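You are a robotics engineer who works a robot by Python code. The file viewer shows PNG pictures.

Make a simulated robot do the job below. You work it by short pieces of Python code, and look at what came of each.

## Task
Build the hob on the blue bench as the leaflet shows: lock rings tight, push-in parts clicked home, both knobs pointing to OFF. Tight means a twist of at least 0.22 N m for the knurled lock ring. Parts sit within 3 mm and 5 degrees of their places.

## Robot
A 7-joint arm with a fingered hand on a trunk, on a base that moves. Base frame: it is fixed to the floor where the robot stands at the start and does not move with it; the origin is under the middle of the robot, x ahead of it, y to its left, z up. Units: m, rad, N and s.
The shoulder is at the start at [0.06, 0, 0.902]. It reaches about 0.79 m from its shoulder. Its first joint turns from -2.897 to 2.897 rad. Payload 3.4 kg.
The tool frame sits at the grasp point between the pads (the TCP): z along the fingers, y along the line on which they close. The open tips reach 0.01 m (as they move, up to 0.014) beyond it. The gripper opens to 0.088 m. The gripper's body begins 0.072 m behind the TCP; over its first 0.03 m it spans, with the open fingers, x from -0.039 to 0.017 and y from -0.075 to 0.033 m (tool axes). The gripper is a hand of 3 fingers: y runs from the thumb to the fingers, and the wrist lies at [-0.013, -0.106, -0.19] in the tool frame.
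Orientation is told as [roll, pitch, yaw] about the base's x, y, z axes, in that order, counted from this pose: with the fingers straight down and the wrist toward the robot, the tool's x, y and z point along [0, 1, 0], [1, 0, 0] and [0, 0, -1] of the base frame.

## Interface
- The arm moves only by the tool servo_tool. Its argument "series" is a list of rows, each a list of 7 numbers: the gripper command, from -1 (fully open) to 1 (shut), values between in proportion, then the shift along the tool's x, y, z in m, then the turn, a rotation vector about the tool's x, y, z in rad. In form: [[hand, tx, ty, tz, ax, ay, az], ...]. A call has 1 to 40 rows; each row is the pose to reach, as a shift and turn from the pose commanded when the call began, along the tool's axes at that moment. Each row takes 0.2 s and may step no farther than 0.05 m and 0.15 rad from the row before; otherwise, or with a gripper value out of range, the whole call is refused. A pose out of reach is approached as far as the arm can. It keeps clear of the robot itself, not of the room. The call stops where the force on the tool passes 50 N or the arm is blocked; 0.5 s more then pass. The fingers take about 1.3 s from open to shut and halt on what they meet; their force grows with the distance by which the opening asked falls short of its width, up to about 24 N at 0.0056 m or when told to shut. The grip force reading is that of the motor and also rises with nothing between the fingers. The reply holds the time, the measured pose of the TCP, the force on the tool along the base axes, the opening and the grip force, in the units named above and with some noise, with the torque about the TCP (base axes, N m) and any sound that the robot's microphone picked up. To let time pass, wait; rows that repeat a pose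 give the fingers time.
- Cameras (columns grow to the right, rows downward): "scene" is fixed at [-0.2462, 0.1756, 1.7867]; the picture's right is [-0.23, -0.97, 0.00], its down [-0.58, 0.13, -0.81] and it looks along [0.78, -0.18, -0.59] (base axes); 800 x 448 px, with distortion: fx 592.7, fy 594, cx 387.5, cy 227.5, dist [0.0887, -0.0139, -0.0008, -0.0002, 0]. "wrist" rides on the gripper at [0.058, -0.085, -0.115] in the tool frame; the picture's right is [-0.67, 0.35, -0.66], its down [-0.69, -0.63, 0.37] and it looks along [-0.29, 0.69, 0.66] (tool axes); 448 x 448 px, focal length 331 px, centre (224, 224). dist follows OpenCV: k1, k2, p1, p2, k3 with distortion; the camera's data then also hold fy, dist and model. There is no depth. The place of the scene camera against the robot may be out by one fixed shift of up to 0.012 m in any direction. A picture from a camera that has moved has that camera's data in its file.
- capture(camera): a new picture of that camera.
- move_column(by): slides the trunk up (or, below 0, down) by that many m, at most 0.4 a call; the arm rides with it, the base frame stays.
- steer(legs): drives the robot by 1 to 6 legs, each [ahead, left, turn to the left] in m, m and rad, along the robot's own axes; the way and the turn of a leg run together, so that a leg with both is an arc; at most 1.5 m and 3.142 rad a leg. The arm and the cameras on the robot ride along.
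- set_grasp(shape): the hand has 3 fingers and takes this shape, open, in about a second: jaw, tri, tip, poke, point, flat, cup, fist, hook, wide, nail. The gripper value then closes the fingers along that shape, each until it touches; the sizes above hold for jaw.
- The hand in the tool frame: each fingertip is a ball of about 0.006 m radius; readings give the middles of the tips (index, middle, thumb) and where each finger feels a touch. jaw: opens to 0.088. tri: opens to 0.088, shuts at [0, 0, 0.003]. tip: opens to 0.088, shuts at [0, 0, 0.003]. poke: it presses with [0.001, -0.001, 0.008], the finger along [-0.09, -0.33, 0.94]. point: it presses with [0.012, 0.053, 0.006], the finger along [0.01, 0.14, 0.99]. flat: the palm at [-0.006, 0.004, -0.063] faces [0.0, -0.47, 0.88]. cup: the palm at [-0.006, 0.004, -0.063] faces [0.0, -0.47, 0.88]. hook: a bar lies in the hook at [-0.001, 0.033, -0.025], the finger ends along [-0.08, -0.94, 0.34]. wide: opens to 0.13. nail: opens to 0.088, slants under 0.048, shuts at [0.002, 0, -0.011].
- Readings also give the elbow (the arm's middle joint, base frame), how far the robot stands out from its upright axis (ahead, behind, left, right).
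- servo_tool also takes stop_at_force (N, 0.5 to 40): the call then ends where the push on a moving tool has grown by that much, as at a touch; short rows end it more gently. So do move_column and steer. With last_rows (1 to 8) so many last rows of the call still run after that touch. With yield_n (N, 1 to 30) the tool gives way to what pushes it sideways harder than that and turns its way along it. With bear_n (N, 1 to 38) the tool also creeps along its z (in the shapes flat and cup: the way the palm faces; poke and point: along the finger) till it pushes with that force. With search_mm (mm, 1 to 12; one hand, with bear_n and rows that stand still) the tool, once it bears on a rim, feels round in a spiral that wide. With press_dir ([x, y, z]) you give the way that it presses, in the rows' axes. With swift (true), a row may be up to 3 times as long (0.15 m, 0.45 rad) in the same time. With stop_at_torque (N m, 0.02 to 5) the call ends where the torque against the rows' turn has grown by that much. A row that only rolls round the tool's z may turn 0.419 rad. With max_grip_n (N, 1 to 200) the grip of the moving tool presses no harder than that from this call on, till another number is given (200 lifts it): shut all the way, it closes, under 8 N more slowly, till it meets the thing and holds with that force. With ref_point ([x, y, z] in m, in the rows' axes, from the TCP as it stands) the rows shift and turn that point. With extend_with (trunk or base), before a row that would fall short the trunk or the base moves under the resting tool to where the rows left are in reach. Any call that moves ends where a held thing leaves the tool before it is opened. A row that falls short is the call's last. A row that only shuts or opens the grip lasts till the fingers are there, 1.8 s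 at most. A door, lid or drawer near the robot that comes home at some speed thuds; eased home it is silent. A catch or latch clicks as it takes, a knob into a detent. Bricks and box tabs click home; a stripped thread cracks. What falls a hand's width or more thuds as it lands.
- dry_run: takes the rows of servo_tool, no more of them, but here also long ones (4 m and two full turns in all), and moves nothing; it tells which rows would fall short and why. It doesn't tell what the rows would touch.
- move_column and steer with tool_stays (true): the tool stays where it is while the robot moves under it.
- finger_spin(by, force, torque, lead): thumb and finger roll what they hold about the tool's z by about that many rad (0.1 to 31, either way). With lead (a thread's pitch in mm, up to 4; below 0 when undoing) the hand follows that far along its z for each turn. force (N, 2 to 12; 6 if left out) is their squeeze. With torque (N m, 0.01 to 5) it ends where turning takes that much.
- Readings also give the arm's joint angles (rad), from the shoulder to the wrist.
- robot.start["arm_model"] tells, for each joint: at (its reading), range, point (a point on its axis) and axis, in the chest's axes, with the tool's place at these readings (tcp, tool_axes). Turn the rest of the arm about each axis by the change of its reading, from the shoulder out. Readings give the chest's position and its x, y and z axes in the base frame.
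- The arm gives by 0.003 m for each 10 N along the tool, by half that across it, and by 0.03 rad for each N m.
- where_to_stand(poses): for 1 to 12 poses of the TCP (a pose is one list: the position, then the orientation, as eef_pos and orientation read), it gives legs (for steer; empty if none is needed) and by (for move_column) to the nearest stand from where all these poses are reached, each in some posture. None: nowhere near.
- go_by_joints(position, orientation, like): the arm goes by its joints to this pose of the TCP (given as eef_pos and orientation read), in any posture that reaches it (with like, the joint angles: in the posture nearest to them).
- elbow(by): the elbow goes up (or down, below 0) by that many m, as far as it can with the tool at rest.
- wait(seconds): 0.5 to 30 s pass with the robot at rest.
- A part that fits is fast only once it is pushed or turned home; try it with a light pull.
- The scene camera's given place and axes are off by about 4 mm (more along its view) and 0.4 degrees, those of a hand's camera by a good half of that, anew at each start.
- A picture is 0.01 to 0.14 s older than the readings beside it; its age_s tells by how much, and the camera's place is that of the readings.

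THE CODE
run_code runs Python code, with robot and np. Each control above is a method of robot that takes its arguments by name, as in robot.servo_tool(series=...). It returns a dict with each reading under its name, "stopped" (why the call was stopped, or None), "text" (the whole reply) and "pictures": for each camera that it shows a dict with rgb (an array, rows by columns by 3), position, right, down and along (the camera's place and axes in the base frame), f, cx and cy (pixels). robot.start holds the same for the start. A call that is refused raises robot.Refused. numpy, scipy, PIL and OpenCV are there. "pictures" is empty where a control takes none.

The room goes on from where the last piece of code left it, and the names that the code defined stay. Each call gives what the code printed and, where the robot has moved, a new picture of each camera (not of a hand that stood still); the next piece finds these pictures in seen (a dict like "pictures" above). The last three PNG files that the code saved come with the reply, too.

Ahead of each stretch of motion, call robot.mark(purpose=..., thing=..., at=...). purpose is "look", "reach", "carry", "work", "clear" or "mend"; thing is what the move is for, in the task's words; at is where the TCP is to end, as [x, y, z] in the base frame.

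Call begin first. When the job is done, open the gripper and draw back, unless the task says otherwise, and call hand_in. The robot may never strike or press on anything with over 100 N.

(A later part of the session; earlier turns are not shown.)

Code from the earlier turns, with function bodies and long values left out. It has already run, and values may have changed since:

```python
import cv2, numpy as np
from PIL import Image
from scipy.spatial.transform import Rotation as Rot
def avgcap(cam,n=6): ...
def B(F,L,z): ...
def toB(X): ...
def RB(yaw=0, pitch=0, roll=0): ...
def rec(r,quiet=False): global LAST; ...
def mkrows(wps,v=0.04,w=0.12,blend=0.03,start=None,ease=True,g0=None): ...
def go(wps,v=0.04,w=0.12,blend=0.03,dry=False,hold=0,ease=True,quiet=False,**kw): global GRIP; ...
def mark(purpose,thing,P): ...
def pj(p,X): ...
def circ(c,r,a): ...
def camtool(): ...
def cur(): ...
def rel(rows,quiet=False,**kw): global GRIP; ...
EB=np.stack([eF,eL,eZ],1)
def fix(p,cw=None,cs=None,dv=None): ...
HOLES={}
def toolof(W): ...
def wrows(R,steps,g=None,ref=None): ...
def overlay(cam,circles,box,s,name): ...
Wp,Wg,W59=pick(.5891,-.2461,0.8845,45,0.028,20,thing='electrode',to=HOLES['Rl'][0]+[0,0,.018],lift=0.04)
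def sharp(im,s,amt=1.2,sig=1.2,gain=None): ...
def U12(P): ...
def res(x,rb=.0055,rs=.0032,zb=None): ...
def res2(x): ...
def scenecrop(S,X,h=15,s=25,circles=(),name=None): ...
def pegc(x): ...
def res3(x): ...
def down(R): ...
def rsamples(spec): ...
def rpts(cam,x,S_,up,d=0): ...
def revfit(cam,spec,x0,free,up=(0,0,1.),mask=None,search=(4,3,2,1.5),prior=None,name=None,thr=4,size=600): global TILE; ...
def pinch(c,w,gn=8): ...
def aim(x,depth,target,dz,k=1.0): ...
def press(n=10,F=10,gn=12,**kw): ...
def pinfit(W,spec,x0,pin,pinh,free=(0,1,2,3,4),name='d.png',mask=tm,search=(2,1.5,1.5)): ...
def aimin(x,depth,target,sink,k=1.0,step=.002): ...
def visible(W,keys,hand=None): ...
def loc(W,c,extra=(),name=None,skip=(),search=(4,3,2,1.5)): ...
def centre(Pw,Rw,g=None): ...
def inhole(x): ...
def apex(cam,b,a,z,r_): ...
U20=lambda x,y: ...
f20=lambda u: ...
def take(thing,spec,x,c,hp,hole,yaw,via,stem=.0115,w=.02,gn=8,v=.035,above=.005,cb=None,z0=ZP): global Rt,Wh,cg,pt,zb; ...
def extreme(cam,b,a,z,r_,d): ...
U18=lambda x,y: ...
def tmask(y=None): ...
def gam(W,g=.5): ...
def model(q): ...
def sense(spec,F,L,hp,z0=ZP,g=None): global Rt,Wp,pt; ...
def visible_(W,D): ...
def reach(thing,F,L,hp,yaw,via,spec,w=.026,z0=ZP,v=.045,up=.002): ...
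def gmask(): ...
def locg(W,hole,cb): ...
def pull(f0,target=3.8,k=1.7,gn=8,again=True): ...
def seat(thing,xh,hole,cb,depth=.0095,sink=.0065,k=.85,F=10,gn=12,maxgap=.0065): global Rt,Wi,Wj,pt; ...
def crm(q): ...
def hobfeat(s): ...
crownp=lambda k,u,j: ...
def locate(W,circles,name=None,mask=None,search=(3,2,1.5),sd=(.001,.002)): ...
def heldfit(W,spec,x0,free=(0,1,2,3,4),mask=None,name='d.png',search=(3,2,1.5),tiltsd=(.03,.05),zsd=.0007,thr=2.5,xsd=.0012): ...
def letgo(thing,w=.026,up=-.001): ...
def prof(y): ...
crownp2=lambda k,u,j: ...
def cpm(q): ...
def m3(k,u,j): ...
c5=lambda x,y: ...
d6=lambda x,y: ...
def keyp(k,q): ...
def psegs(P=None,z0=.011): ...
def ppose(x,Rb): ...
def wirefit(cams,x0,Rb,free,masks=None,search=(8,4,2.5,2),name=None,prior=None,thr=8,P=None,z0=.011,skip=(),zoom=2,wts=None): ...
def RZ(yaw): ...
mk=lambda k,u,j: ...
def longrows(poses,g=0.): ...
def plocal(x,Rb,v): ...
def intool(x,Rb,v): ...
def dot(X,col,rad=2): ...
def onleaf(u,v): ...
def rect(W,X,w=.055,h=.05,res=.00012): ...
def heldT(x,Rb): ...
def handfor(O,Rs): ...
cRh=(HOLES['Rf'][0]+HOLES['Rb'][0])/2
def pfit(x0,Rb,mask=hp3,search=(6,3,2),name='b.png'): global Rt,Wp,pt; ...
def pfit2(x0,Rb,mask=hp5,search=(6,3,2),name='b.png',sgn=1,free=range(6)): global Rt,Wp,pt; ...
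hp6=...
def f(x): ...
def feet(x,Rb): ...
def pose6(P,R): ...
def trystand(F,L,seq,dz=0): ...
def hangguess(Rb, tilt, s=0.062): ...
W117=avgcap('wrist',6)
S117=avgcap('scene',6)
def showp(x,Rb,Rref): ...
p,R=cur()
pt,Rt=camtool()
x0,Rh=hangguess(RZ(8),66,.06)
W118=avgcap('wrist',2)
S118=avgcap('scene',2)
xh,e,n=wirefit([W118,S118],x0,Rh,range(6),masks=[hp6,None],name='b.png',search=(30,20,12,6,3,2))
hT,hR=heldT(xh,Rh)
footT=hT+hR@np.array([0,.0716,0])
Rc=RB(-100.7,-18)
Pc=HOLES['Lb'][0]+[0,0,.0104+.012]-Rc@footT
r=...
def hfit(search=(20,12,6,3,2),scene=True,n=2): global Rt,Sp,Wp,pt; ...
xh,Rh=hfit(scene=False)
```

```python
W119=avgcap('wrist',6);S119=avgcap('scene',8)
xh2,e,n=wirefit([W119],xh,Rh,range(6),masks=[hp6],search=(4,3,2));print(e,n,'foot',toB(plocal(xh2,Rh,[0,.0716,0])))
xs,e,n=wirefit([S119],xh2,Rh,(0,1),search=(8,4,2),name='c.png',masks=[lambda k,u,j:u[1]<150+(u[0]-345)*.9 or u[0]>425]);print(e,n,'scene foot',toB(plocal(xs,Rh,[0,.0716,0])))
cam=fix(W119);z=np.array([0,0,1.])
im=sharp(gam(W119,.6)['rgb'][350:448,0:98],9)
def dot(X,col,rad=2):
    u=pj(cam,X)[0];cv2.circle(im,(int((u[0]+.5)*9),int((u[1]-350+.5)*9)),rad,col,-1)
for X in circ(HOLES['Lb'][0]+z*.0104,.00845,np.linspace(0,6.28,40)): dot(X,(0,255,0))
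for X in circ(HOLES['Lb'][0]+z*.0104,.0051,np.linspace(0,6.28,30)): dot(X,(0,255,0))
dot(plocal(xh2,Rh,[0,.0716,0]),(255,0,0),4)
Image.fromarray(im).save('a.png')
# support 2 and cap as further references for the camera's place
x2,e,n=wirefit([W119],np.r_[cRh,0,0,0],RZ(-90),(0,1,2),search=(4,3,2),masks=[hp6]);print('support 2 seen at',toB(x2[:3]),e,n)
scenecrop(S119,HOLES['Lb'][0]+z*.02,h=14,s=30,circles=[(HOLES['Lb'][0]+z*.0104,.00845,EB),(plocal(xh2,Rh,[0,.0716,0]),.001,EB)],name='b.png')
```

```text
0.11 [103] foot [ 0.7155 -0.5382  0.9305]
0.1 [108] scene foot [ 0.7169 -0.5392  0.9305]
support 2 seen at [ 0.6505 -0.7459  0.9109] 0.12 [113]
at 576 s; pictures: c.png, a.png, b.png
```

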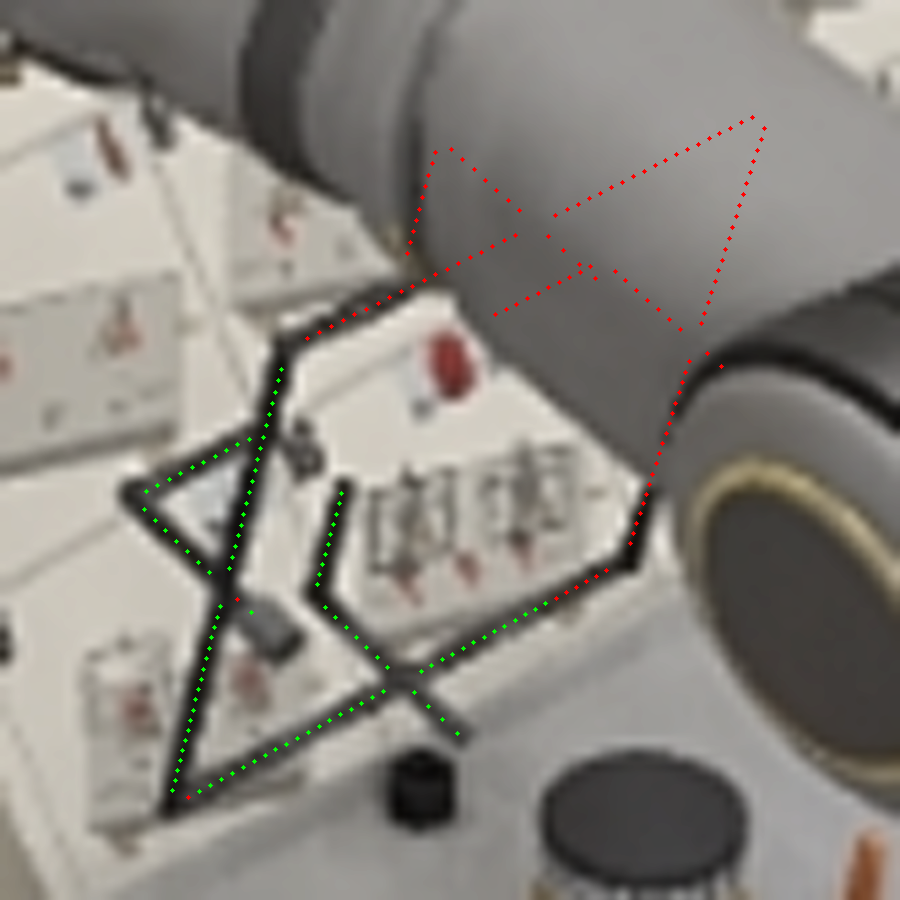

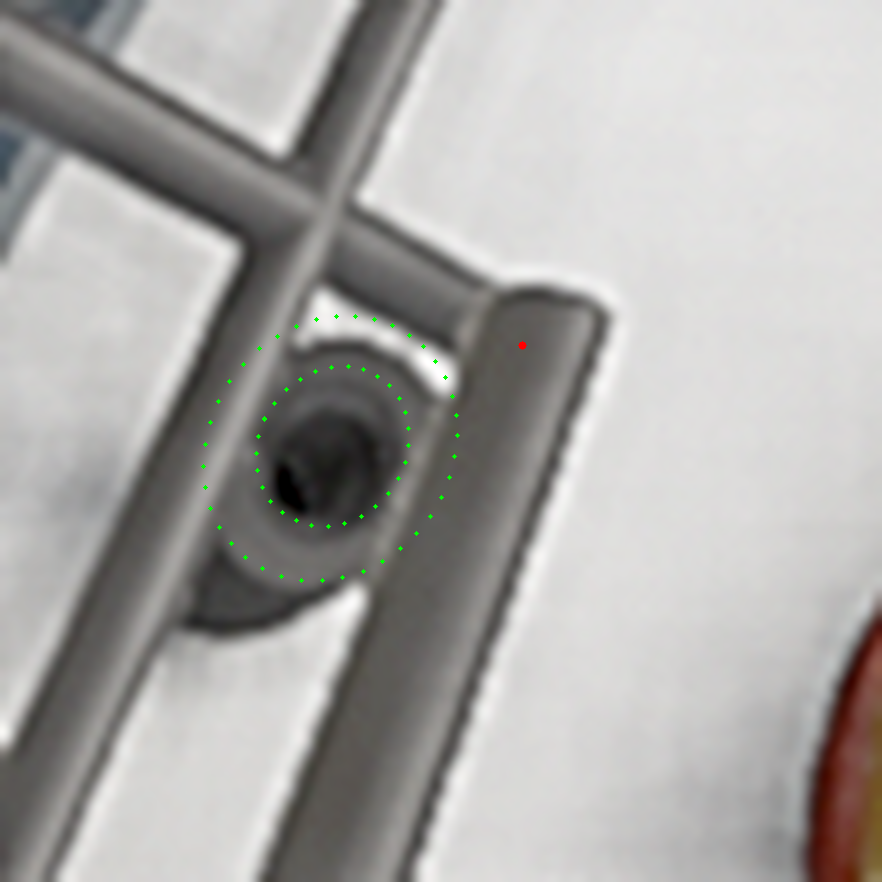

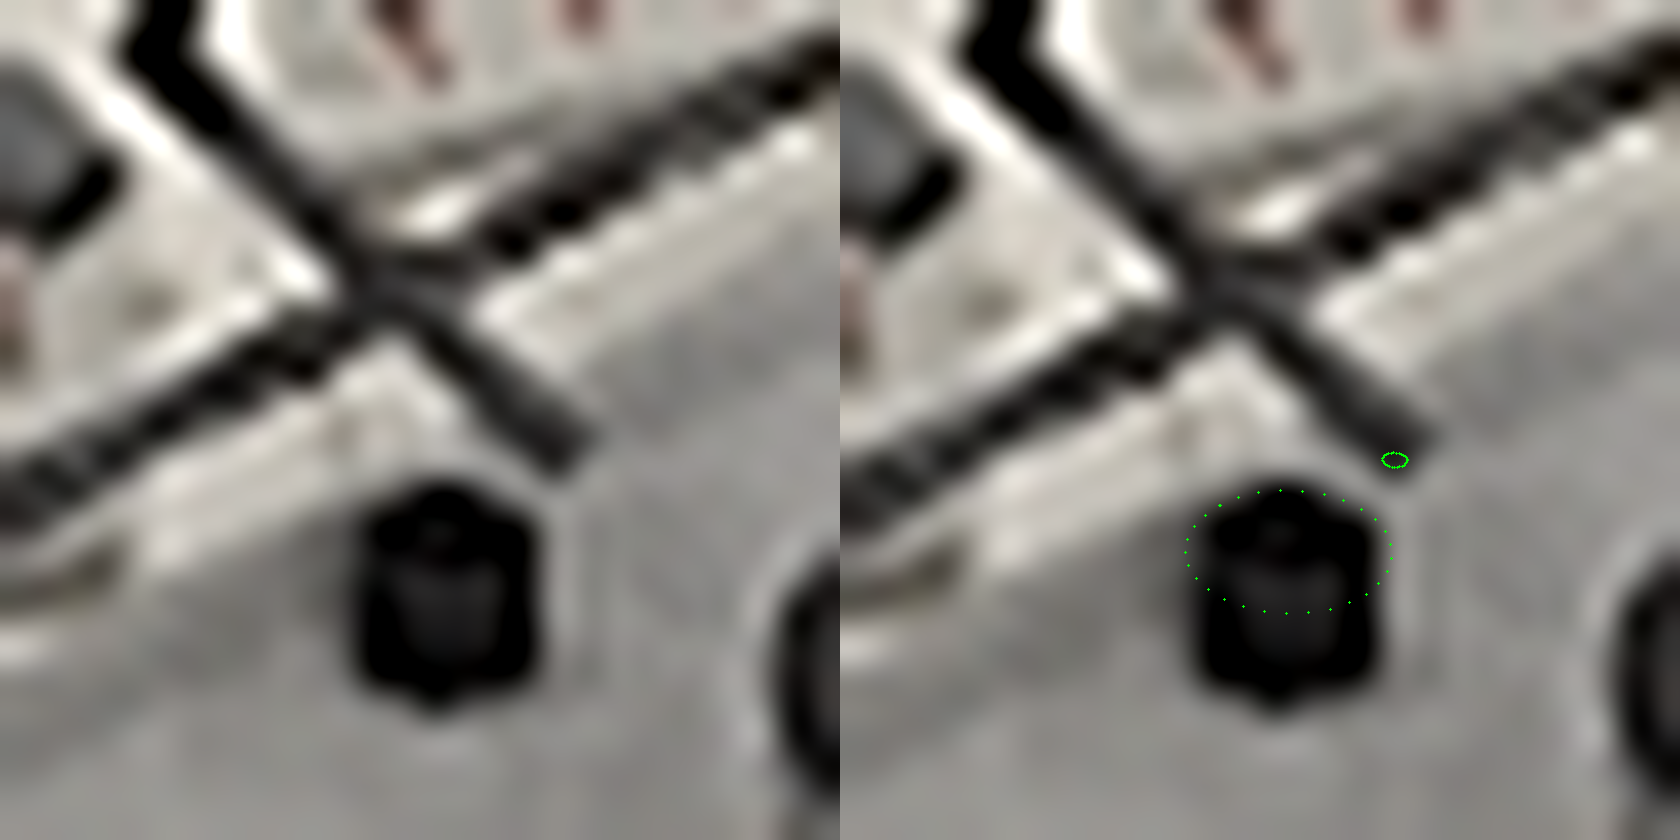

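```python
hT,hR=heldT(xh2,Rh)
d=np.array([.0052,.0074,-.0045])
r=rel(wrows(Rt,[tuple(d*t) for t in (.1,.35,.65,.9,1,1)]))
xh,Rh=hfit(search=(8,5,3,2),scene=False,n=4)
S120=avgcap('scene',8)
xs,e,n=wirefit([S120],xh,Rh,(0,1),search=(8,4,2),masks=[lambda k,u,j:u[1]<150+(u[0]-345)*.9 or u[0]>425]);print(e,n,'scene foot',toB(plocal(xs,Rh,[0,.0716,0])))
scenecrop(S120,HOLES['Lb'][0]+z*.02,h=14,s=30,circles=[(HOLES['Lb'][0]+z*.0104,.00845,EB),(plocal(xh,Rh,[0,.0716,0]),.001,EB)],name='c.png')
Image.fromarray(sharp(gam(Wp,.6)['rgb'][350:448,0:98],9)).save('a.png')
```

```text
t 577.0 stop None | FLz [ 0.726  -0.5324  1.0641] rpy [   0.3  -17.8 -100.8] | f [-0.6 -0.7 -1.8] tq [0.02, -0.01, 0.0] | open 0.0 gf 11.8 | q [-0.39  0.38 -0.39  1.32 -0.79  1.66  1.77]
   > touch: [[0.0078, 0.0066, -0.0122], -, -]
   > joints allow a turn about the tool's z of: [0.524, -3.316]
0.1 [102]
rpy [  6.4 -75.1   8. ] (roll, tilt, yaw)
corner in tool [  7.35   3.23 -12.85] tip [15.9  -9.97 19.09]
back [ 0.7214 -0.5293  0.9268]
front [ 0.6849 -0.5344  1.0652]
left [ 0.7009 -0.4603  0.998 ]
right [ 0.7054 -0.6034  0.994 ]
0.09 [112] scene foot [ 0.7204 -0.5269  0.9268]
at 577 s; pictures: scene, wrist, b.png, c.png, a.png
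```

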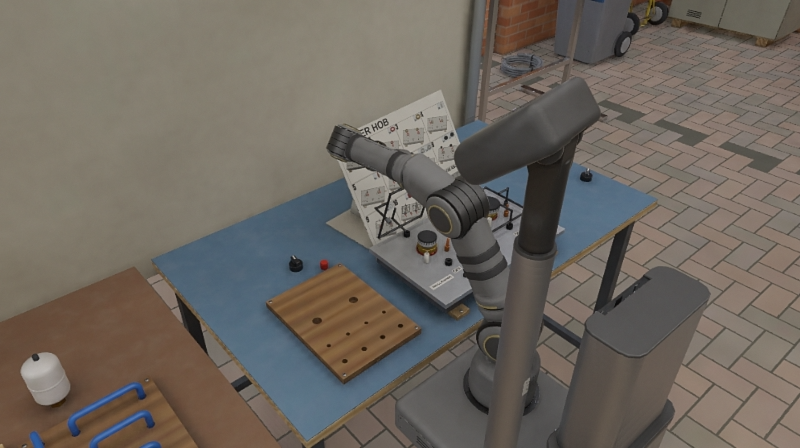

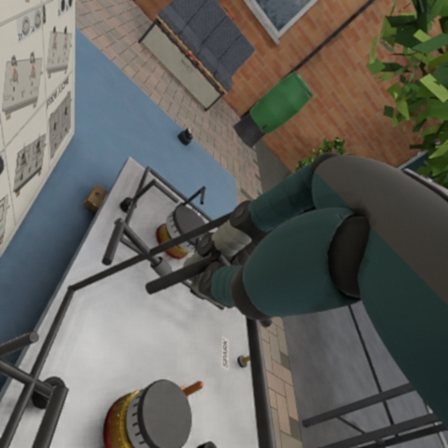

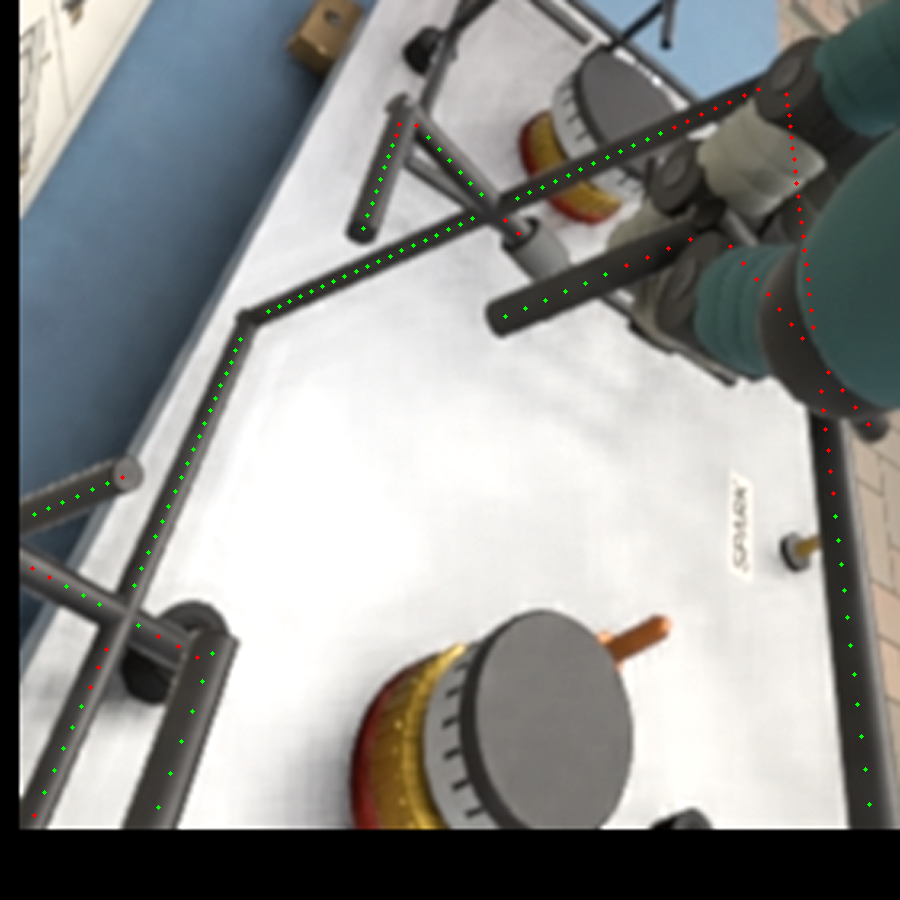

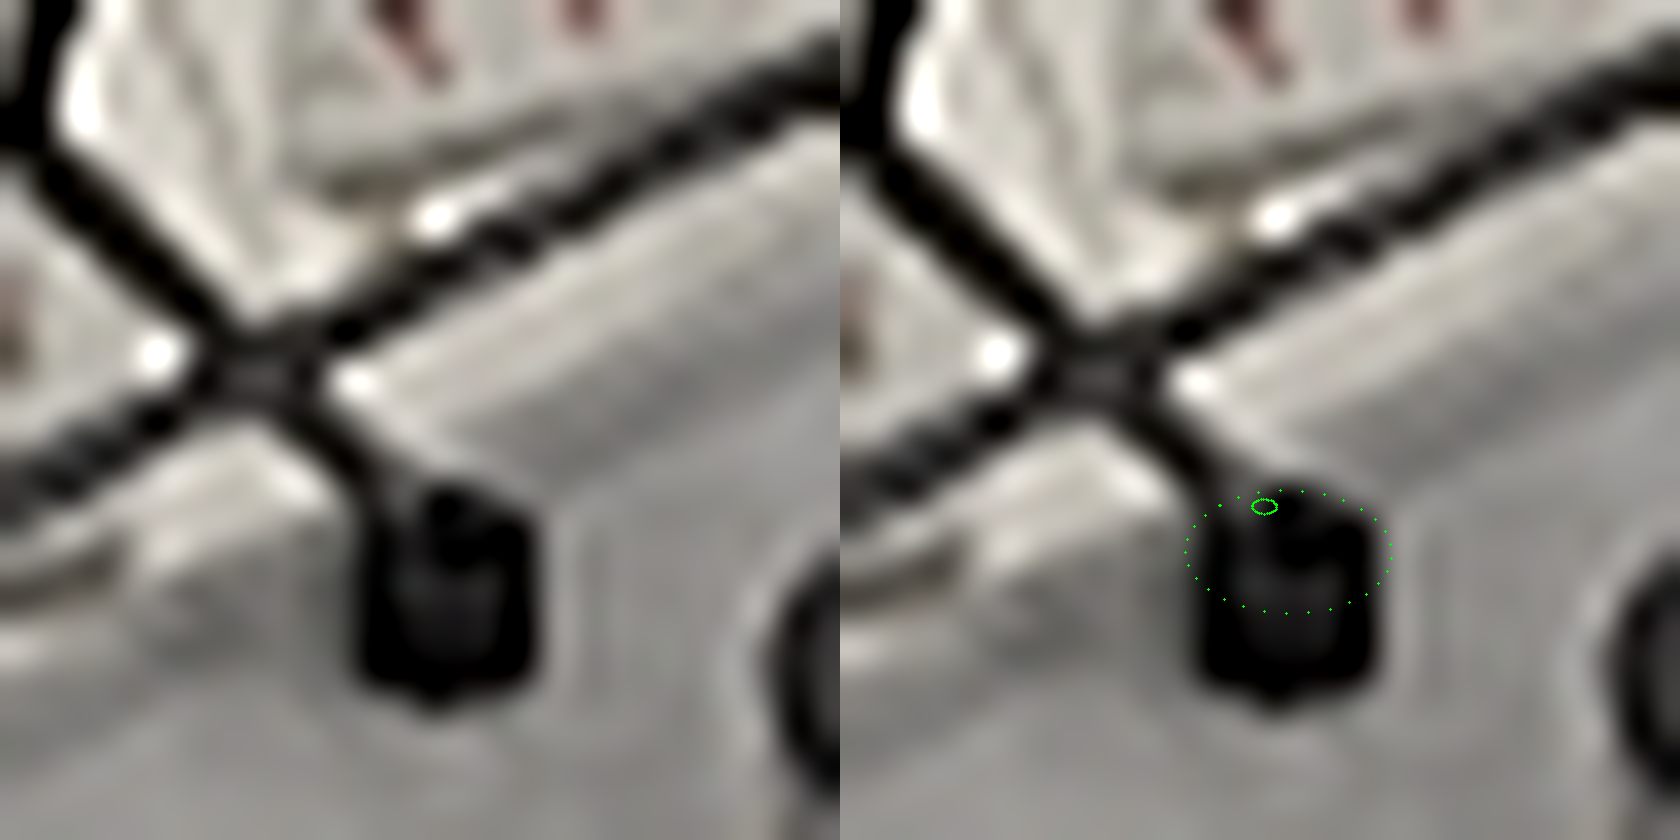

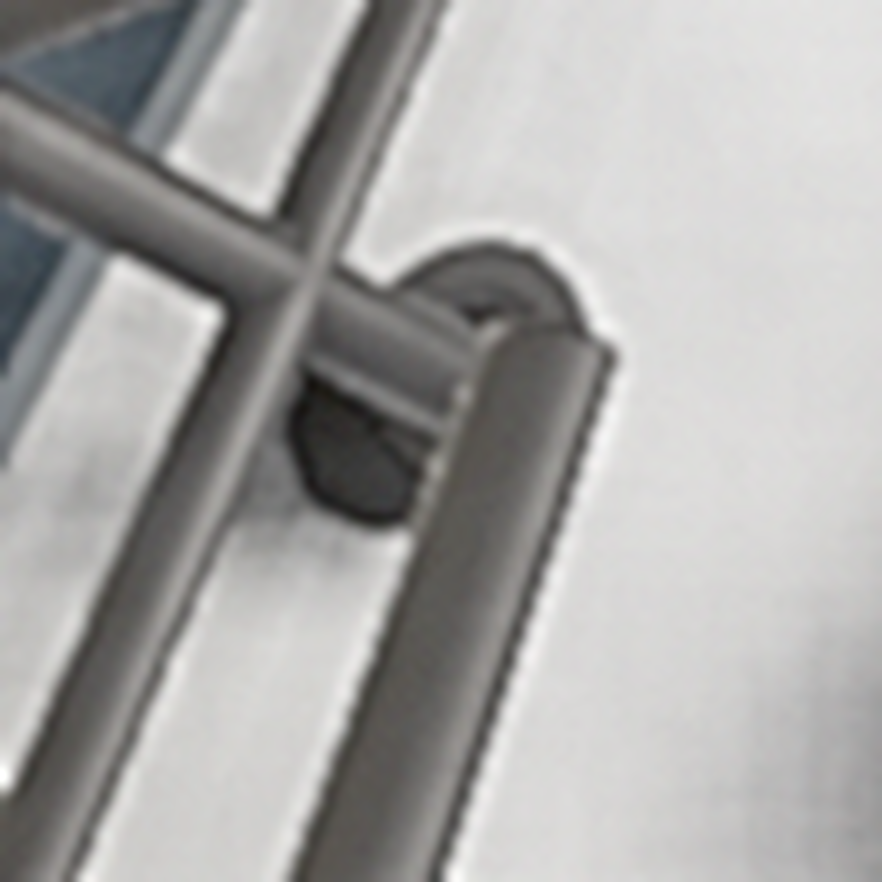

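```python
hT,hR=heldT(xh,Rh)
for i in range(4):
    r=rec(robot.wait(seconds=.5),True)
    W=avgcap('wrist',1);S_=avgcap('scene',1)
    x,e,n=wirefit([W],xh,Rh,range(6),masks=[hp6],search=(8,4,2));xs,e2,n2=wirefit([S_],x,Rh,(0,1),search=(8,4,2),masks=[lambda k,u,j:u[1]<150+(u[0]-345)*.9 or u[0]>425])
    print(r['clock'],toB(plocal(x,Rh,[0,.0716,0])),toB(plocal(xs,Rh,[0,.0716,0])),e,e2)
```

```text
577.5 [ 0.7232 -0.5309  0.9265] [ 0.7225 -0.5286  0.9265] 0.1 0.1
578.0 [ 0.7225 -0.5322  0.9267] [ 0.7215 -0.5297  0.9267] 0.1 0.1
578.5 [ 0.7218 -0.5327  0.9266] [ 0.7209 -0.5303  0.9266] 0.1 0.1
579.0 [ 0.7223 -0.5332  0.9266] [ 0.7214 -0.5309  0.9266] 0.09 0.11
at 579 s; pictures: scene, wrist
```

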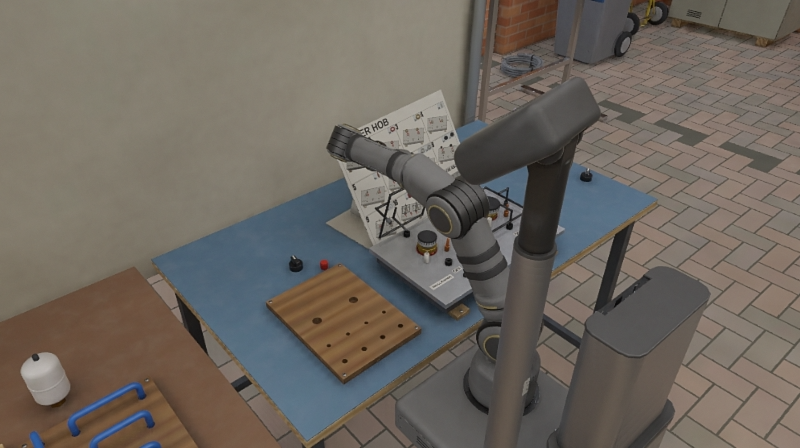

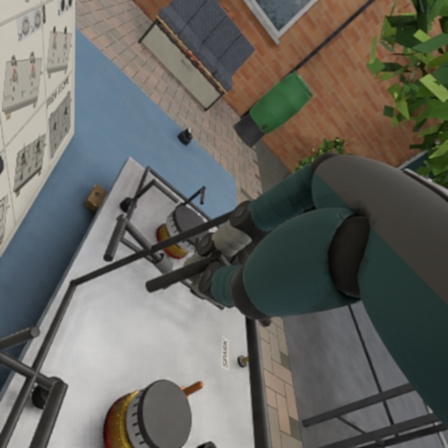

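```python
Ct=np.array([.007,.002,-.0105])
pt,Rt=camtool();p0,R0_=cur()
foot0=B(.7222,-.5318,.9266-.0042)   # wrist-camera frame, once seated
def laypose(th,foot=None,dL=0):
    s=np.interp(th,[0,15,30,45,55,65,75],[26.5,25.5,23,19,15,10,3])/1000;dz=np.interp(th,[0,12,20,30,45,75],[.0114,.0105,.007,.004,.001,0])
    f=(foot0 if foot is None else foot)-[0,0,dz];t=np.radians(th);a=.1432-s
    C=f+B(-a*np.cos(t)+.0505*np.sin(t),dL,a*np.sin(t)+.0505*np.cos(t))
    Rw=RB(np.interp(th,[0,37,75],[-90,-96,-100.7]),-18);return C-Rw@Ct+(p0-pt),Rw
print(toB(p0),[toB(laypose(t)[0]).round(4) for t in (75,70,65,55,45,30,15,0)])
print(robot.dry_run(series=longrows([laypose(t) for t in (65,55,45,30,15,0)],1))['text'])
```

```text
[ 0.7263 -0.5327  1.0647] [array([ 0.7276, -0.5318,  1.0603]), array([ 0.7158, -0.5319,  1.0574]), array([ 0.7046, -0.532 ,  1.0535]), array([ 0.6829, -0.5321,  1.0451]), array([ 0.663 , -0.5323,  1.0343]), array([ 0.6363, -0.5325,  1.0116]), array([ 0.6145, -0.5328,  0.9819]), array([ 0.5985, -0.5331,  0.9509])]
every row is in reach
fingertips at the last pose, as now bent (base frame): [[0.785, -0.195, 0.948], [0.771, -0.201, 0.948], [0.778, -0.196, 0.949]]
at 579 s; pictures: scene, wrist
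```

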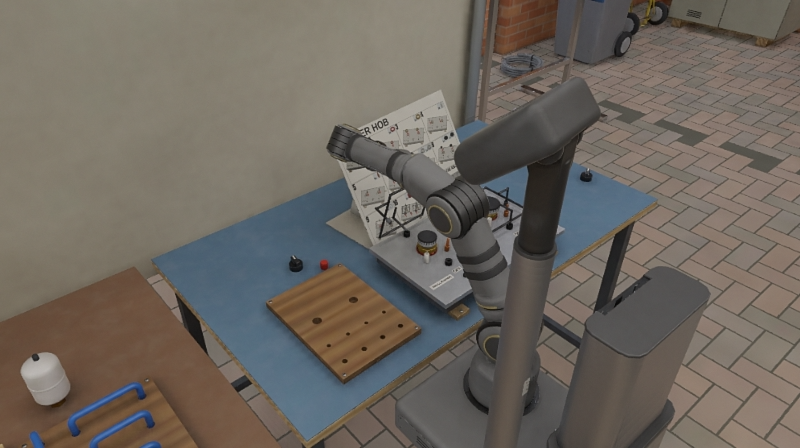

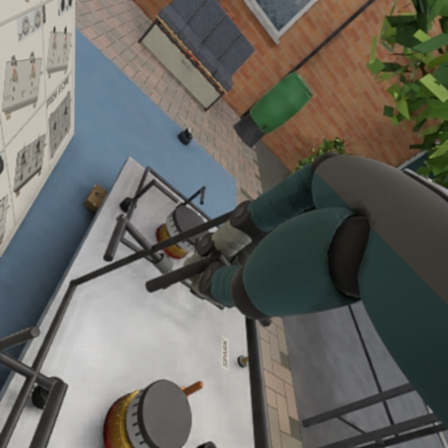

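```python
mark('carry','pan support',laypose(0)[0])
wps=[(p0+[0,0,-.0055],R0_)]+[(laypose(70)[0]+[0,0,-.001],laypose(70)[1])]+[laypose(t) for t in (62,54,45)]
rows=mkrows(wps[:1],.002,.1,.001,ease=False)
rows2=mkrows(wps[1:],.008,.1,.004,start=wps[0])
# express the second part from the call's start
P0,Rr=cur();out=list(rows)
for rw in rows2:
    P=wps[0][0]+wps[0][1]@np.array(rw[1:4]);Rw=wps[0][1]@Rot.from_rotvec(rw[4:]).as_matrix()
    out.append([1]+list(Rr.T@(P-P0))+list(Rot.from_matrix(Rr.T@Rw).as_rotvec()))
r=rel(out+[out[-1]]*2);print(r['fingertips'],r.get('touch'))
def layfit(th,roll=0,search=(25,16,10,6,3,2)):
    global pt,Rt,Wp,Sp
    Wp=avgcap('wrist',4);Sp=avgcap('scene',4);pt,Rt=toolof(Wp)
    Rr=RZ(-90)@Rot.from_euler('yx',[roll,-th],degrees=True).as_matrix();f=foot0-[0,0,np.interp(th,[0,12,20,30,45,75],[.0114,.0105,.007,.004,.001,0])]
    x0=np.r_[f-Rr@np.array([0,.0716,0]),0,0,0]
    x,e,n=wirefit([Wp],x0,Rr,range(6),masks=[hp6],name='b.png',search=search);print(e,n);showp(x,Rr,RZ(-90))
    Image.fromarray(sharp(Sp['rgb'][170:290,370:490],8,gain=(0,200))).save('c.png');return x,Rr
xh,Rh=layfit(45)
```

```text
t 582.5 stop None | FLz [ 0.6629 -0.5317  1.0334] rpy [  0.2 -18.2 -97.2] | f [-0.9 -0.1 -0.3] tq [0.03, 0.02, -0.01] | open 0.0 gf 5.0 | q [-0.47  0.09 -0.37  1.78 -0.9   1.57  1.94]
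   > mean force: [-0.99, -0.4, -0.13]
   > touch: [[0.0069, 0.0049, -0.01], -, -]
   > joints allow a turn about the tool's z of: [1.047, -3.665]
[[0.0071, 0.0042, 0.0039], [-0.008, 0.0029, 0.002], [0.0006, -0.0002, 0.0018]] [[0.0069, 0.0049, -0.01], None, None]
0.1 [67]
rpy [ -0.6 -45.6  -1.4] (roll, tilt, yaw)
corner in tool [ -4.94   6.78 -22.42] tip [19.74 -3.55  1.07]
back [ 0.7211 -0.5332  0.9206]
front [ 0.621  -0.5309  1.023 ]
left [ 0.6722 -0.4605  0.9713]
right [ 0.6699 -0.6036  0.9723]
at 582 s; pictures: scene, wrist, b.png, c.png
```

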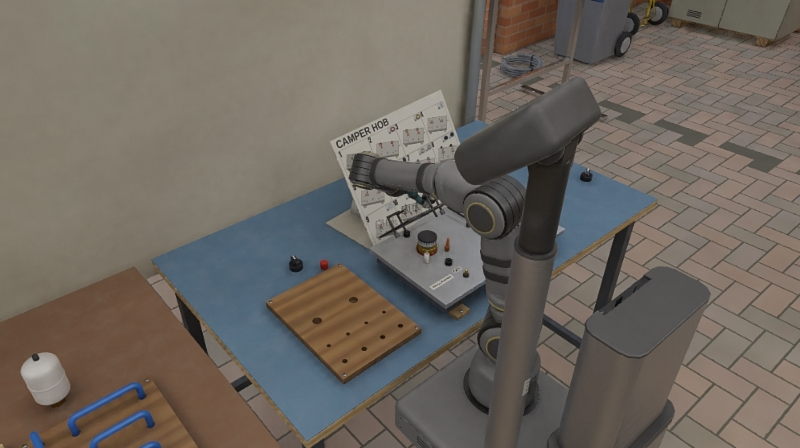

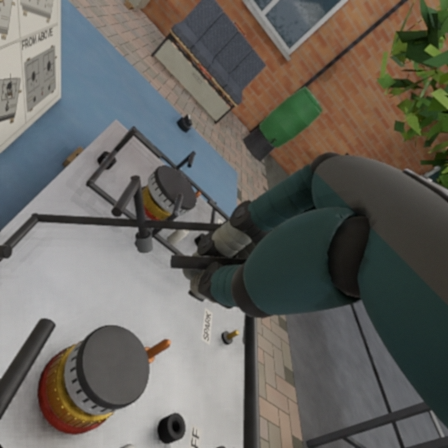

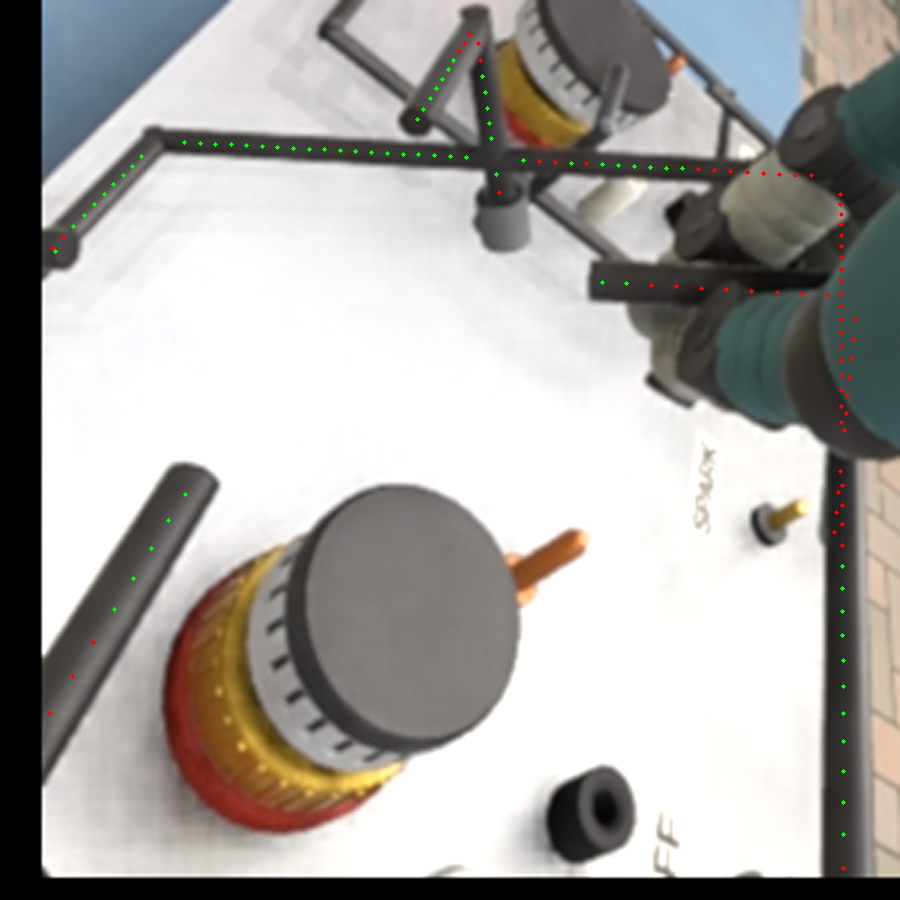

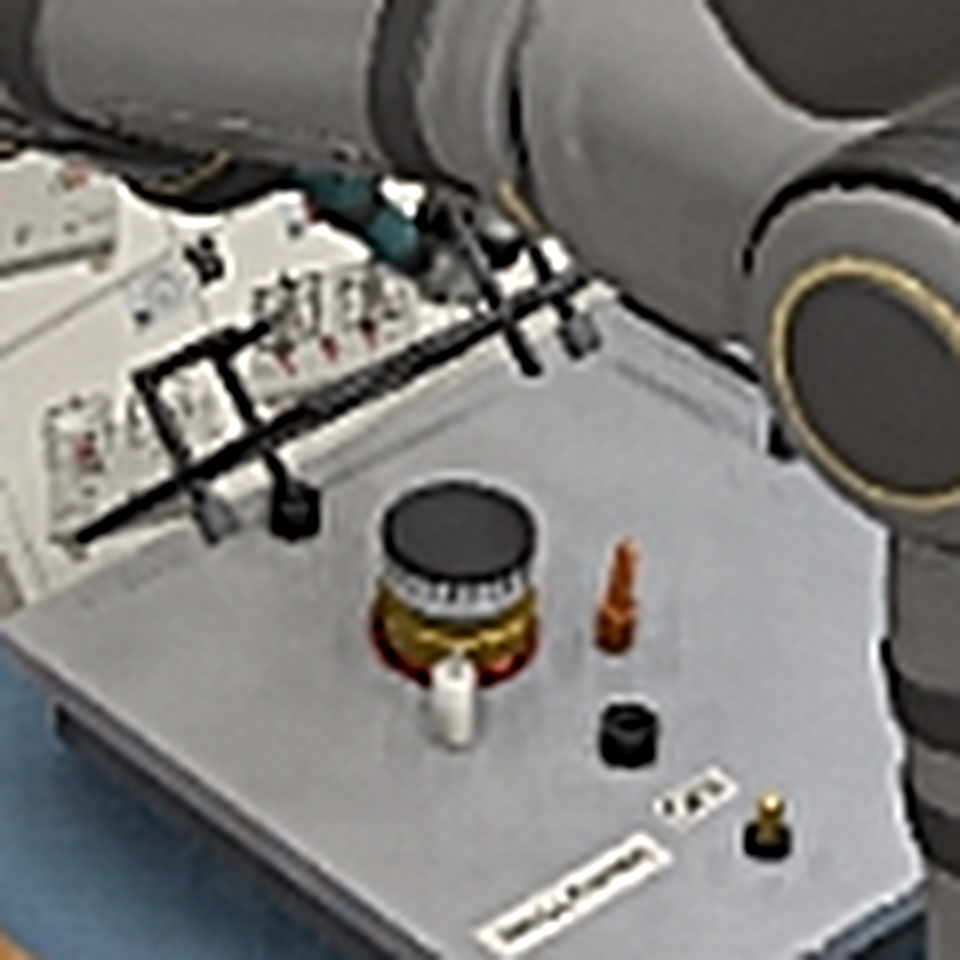

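```python
r=go([laypose(t) for t in (37,28,19,12,7.5)],v=.009,w=.1,blend=.004,hold=1,max_grip_n=12);print(r['fingertips'],r.get('touch'))
xh,Rh=layfit(7.5)
```

```text
t 586.9 stop None | FLz [ 0.6718 -0.5335  0.9955] rpy [ -0.2 -18.3 -91. ] | f [-0.7 -0.5 -0.5] tq [0.02, 0.0, -0.02] | open 0.0 gf 11.9 | q [-0.46  0.1  -0.36  1.9  -0.93  1.42  1.97]
   > joints allow a turn about the tool's z of: [1.571, -3.84]
[[0.0069, 0.0039, 0.0027], [-0.0075, 0.0022, 0.0011], [0.0002, 0.0015, 0.0014]] None
0.1 [98]
rpy [4.2 4.5 2.8] (roll, tilt, yaw)
corner in tool [-94.54  -5.56  32.78] tip [-59.15  -6.95  29.19]
back [ 0.7225 -0.5262  0.9224]
front [ 0.5799 -0.5332  0.9112]
left [ 0.6473 -0.4584  0.922 ]
right [ 0.655  -0.601   0.9116]
at 587 s; pictures: scene, wrist, b.png, c.png
```

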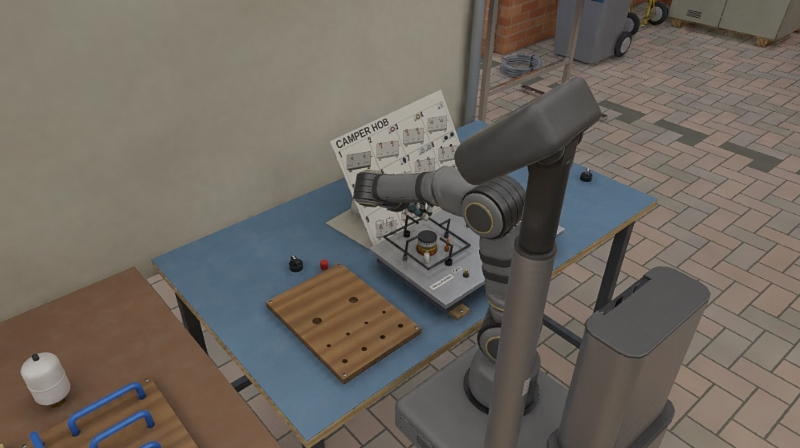

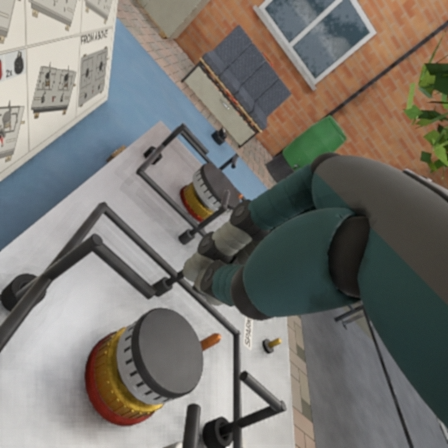

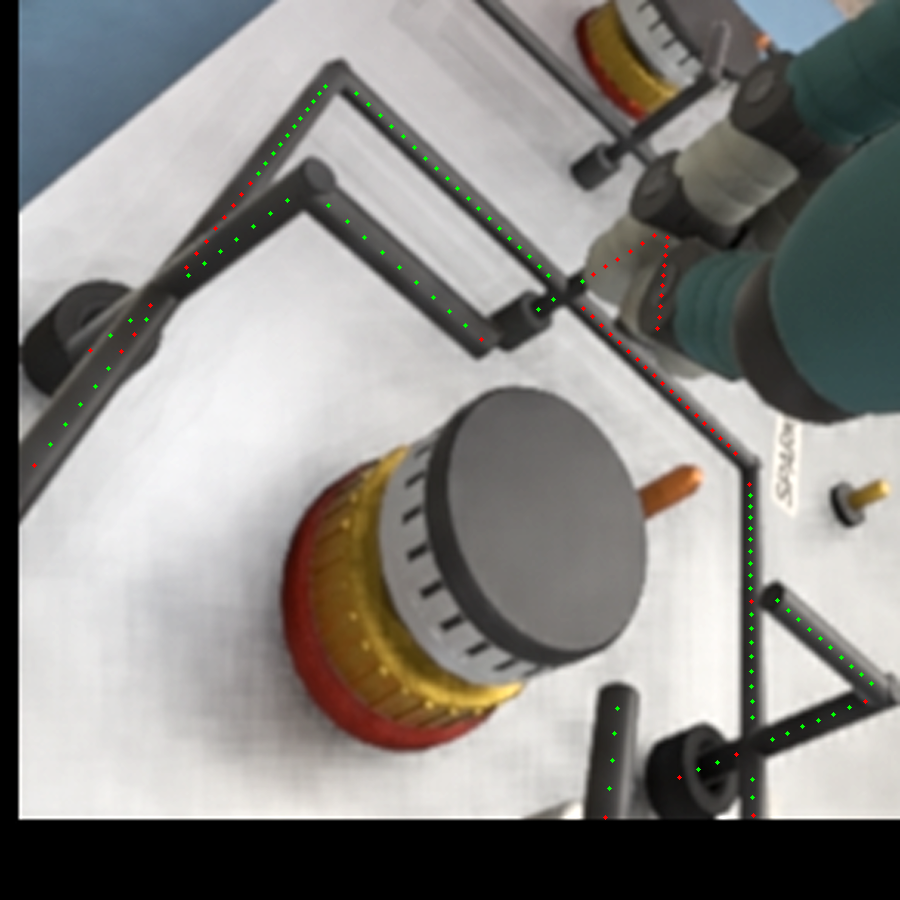

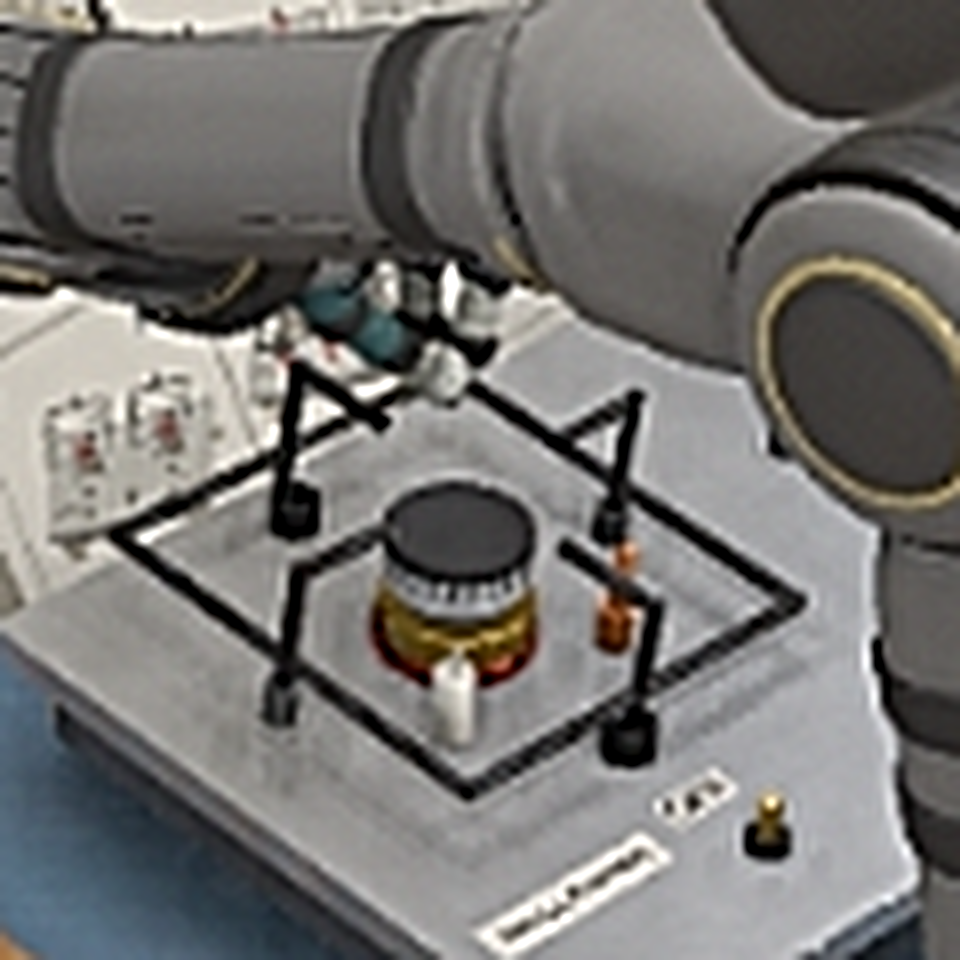

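```python
print(r['text'])
W121=Wp
Image.fromarray(sharp(W121['rgb'][290:448,70:228],6,gain=(0,220))).save('a.png')
cam=fix(W121)
x,e,n=revfit(W121,[('A',0,.02,'all')] if False else CAPS if 'CAPS' in globals() else [('A',0,.02,'far')],np.r_[B(.6497,-.5323,.951),0,0,0],(0,1),name='c.png') if False else (None,None,None)
overlay(cam,[(B(.6497,-.5323,.951)+B(.001,0,.001),.0205,(0,255,0)),(HOLES['Lb'][0]+[0,0,.0114]+B(.001,0,0),.00845,(0,255,0)),(HOLES['Lf'][0]+[0,0,.0114]+B(.001,0,0),.00845,(0,255,0))],(0,230,250,448),4,'b.png')
```

```text
clock: 586.9
eef_pos: [0.8424, -0.1623, 0.9955]
orientation: [-0.004, -0.319, -1.108]
force: [-0.4, -0.8, -0.5]
wrist_torque: [0.02, 0.0, -0.02]
opening: 0.0
finger_force: 11.9
shape: tri
fingertips: [[0.0069, 0.0039, 0.0027], [-0.0075, 0.0022, 0.0011], [0.0002, 0.0015, 0.0014]]
joint angles: [-0.463, 0.105, -0.361, 1.895, -0.93, 1.417, 1.972]
elbow: [0.5102, -0.1873, 1.2386]
joints allow a turn about the tool's z of: [1.571, -3.84]
trunk travel left (down, up): [-0.456, 0.134]
robot x, y, heading: [0.4162, -0.2545, 0.487]
stands out: [0.503, 0.261, 0.269, 0.277]
chest position: [0.412, -0.2548, 0.9825]
chest axes: [[0.8874, 0.4611, 0.0004], [-0.4611, 0.8874, -0.0006], [-0.0006, 0.0003, 1.0]]
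at 587 s; pictures: a.png, b.png
```

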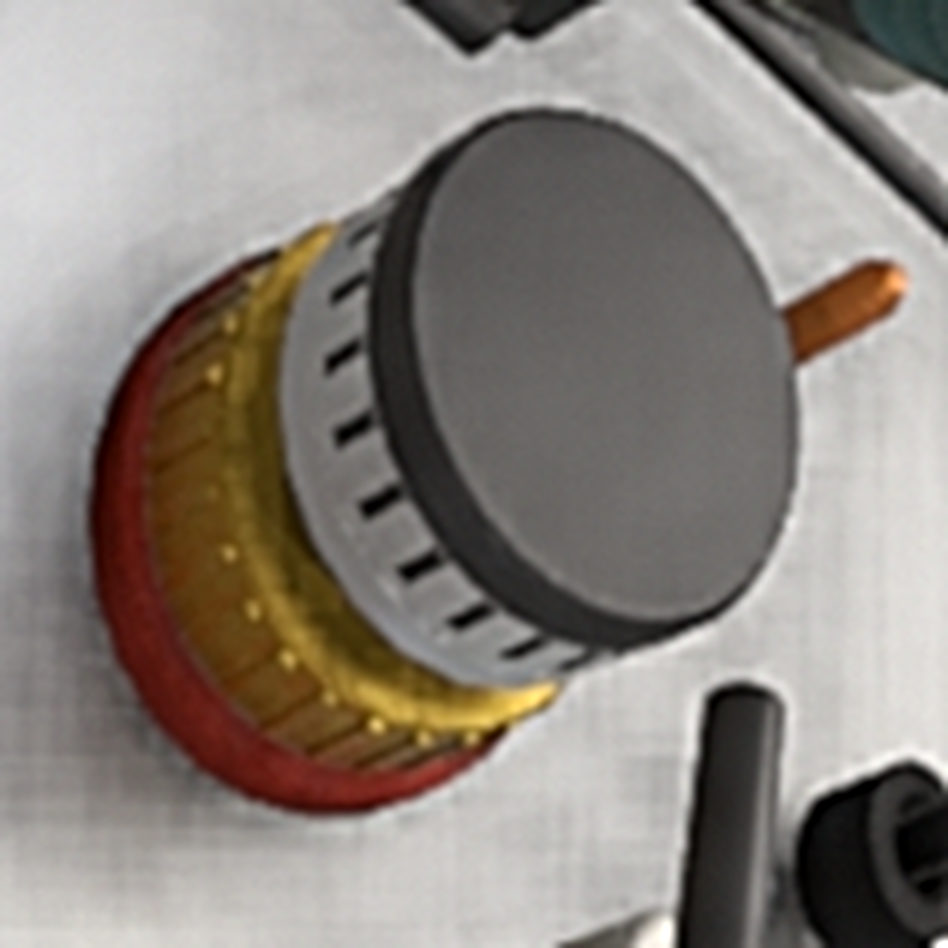

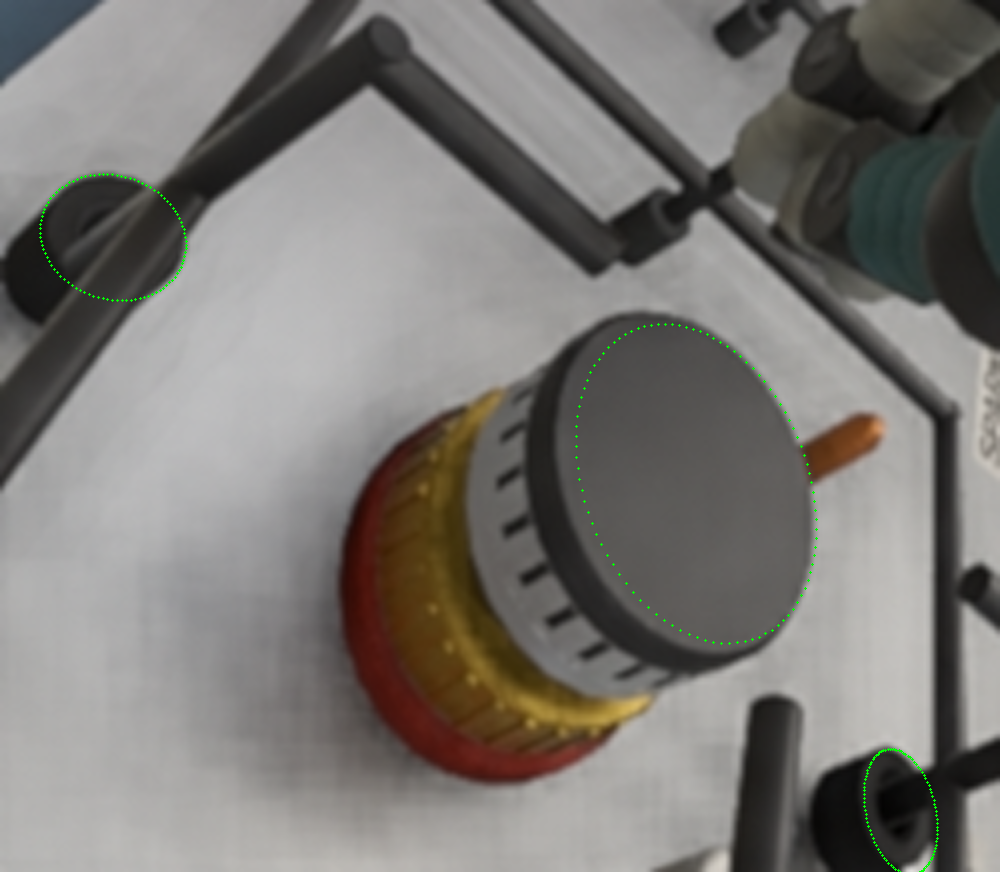

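```python
pt,Rt=toolof(W121);p,R=cur();off=p-pt
Rn=RB(-88,-18);Q=plocal(xh,Rh,[0,.060,.0505]);tipI=np.array([.007,.0035,.0025])
Pn=Q+B(0,.00845,-.004)-Rn@tipI+off
mark('mend','pan support',Pn+B(0,-.005,0));print(toB(Q),toB(Pn))
r=go([(Pn+B(-.004,.009,.02),Rn),(Pn+B(0,.005,0),Rn),(Pn+B(0,.002,0),Rn)],v=.012,blend=.006,quiet=True)
pt,Rt=camtool();e=toB(pt+Rt@tipI-Q);print('index from prong',e*1000)
d=-(e[1]-.00845)-.005
r=rel(wrows(Rt,[(0,d*t,0) for t in (.3,.55,.8,1,1)]),stop_at_force=5)
def flatfit(x0,Rb,search=(10,6,3,2)):
    global pt,Rt,Wp,Sp
    Wp=avgcap('wrist',4);Sp=avgcap('scene',4);pt,Rt=toolof(Wp)
    x,e,n=wirefit([Wp],x0,Rb,range(6),masks=[hp6],name='b.png',search=search);print(e,n);showp(x,Rb,RZ(-90))
    Image.fromarray(sharp(Sp['rgb'][170:290,370:490],8,gain=(0,200))).save('c.png');return x
xf=flatfit(np.r_[B(.651,-.532,.9125),0,0,0],RZ(-90),search=(16,10,6,3,2))
```

```text
[ 0.7072 -0.5307  0.9717] [ 0.7    -0.5184  0.969 ]
index from prong [ 0.7358 12.6654 -2.1505]
t 590.0 stop None | FLz [ 0.7003 -0.522   0.9705] rpy [  0.1 -17.9 -88.1] | f [0.5 2.5 0.4] tq [0.01, 0.03, 0.0] | open 0.0 gf 12.2 | q [-0.45  0.22 -0.35  1.84 -0.92  1.33  1.99]
   > joints allow a turn about the tool's z of: [1.745, -2.094]
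0.1 [84]
rpy [0.  0.1 0. ] (roll, tilt, yaw)
corner in tool [-120.59    2.91    9.22] tip [-85.01   4.17   9.54]
back [ 0.7236 -0.5342  0.9115]
front [ 0.5804 -0.5343  0.9112]
left [ 0.652  -0.4627  0.9113]
right [ 0.652  -0.6059  0.9113]
at 590 s; pictures: scene, wrist, b.png, c.png
```

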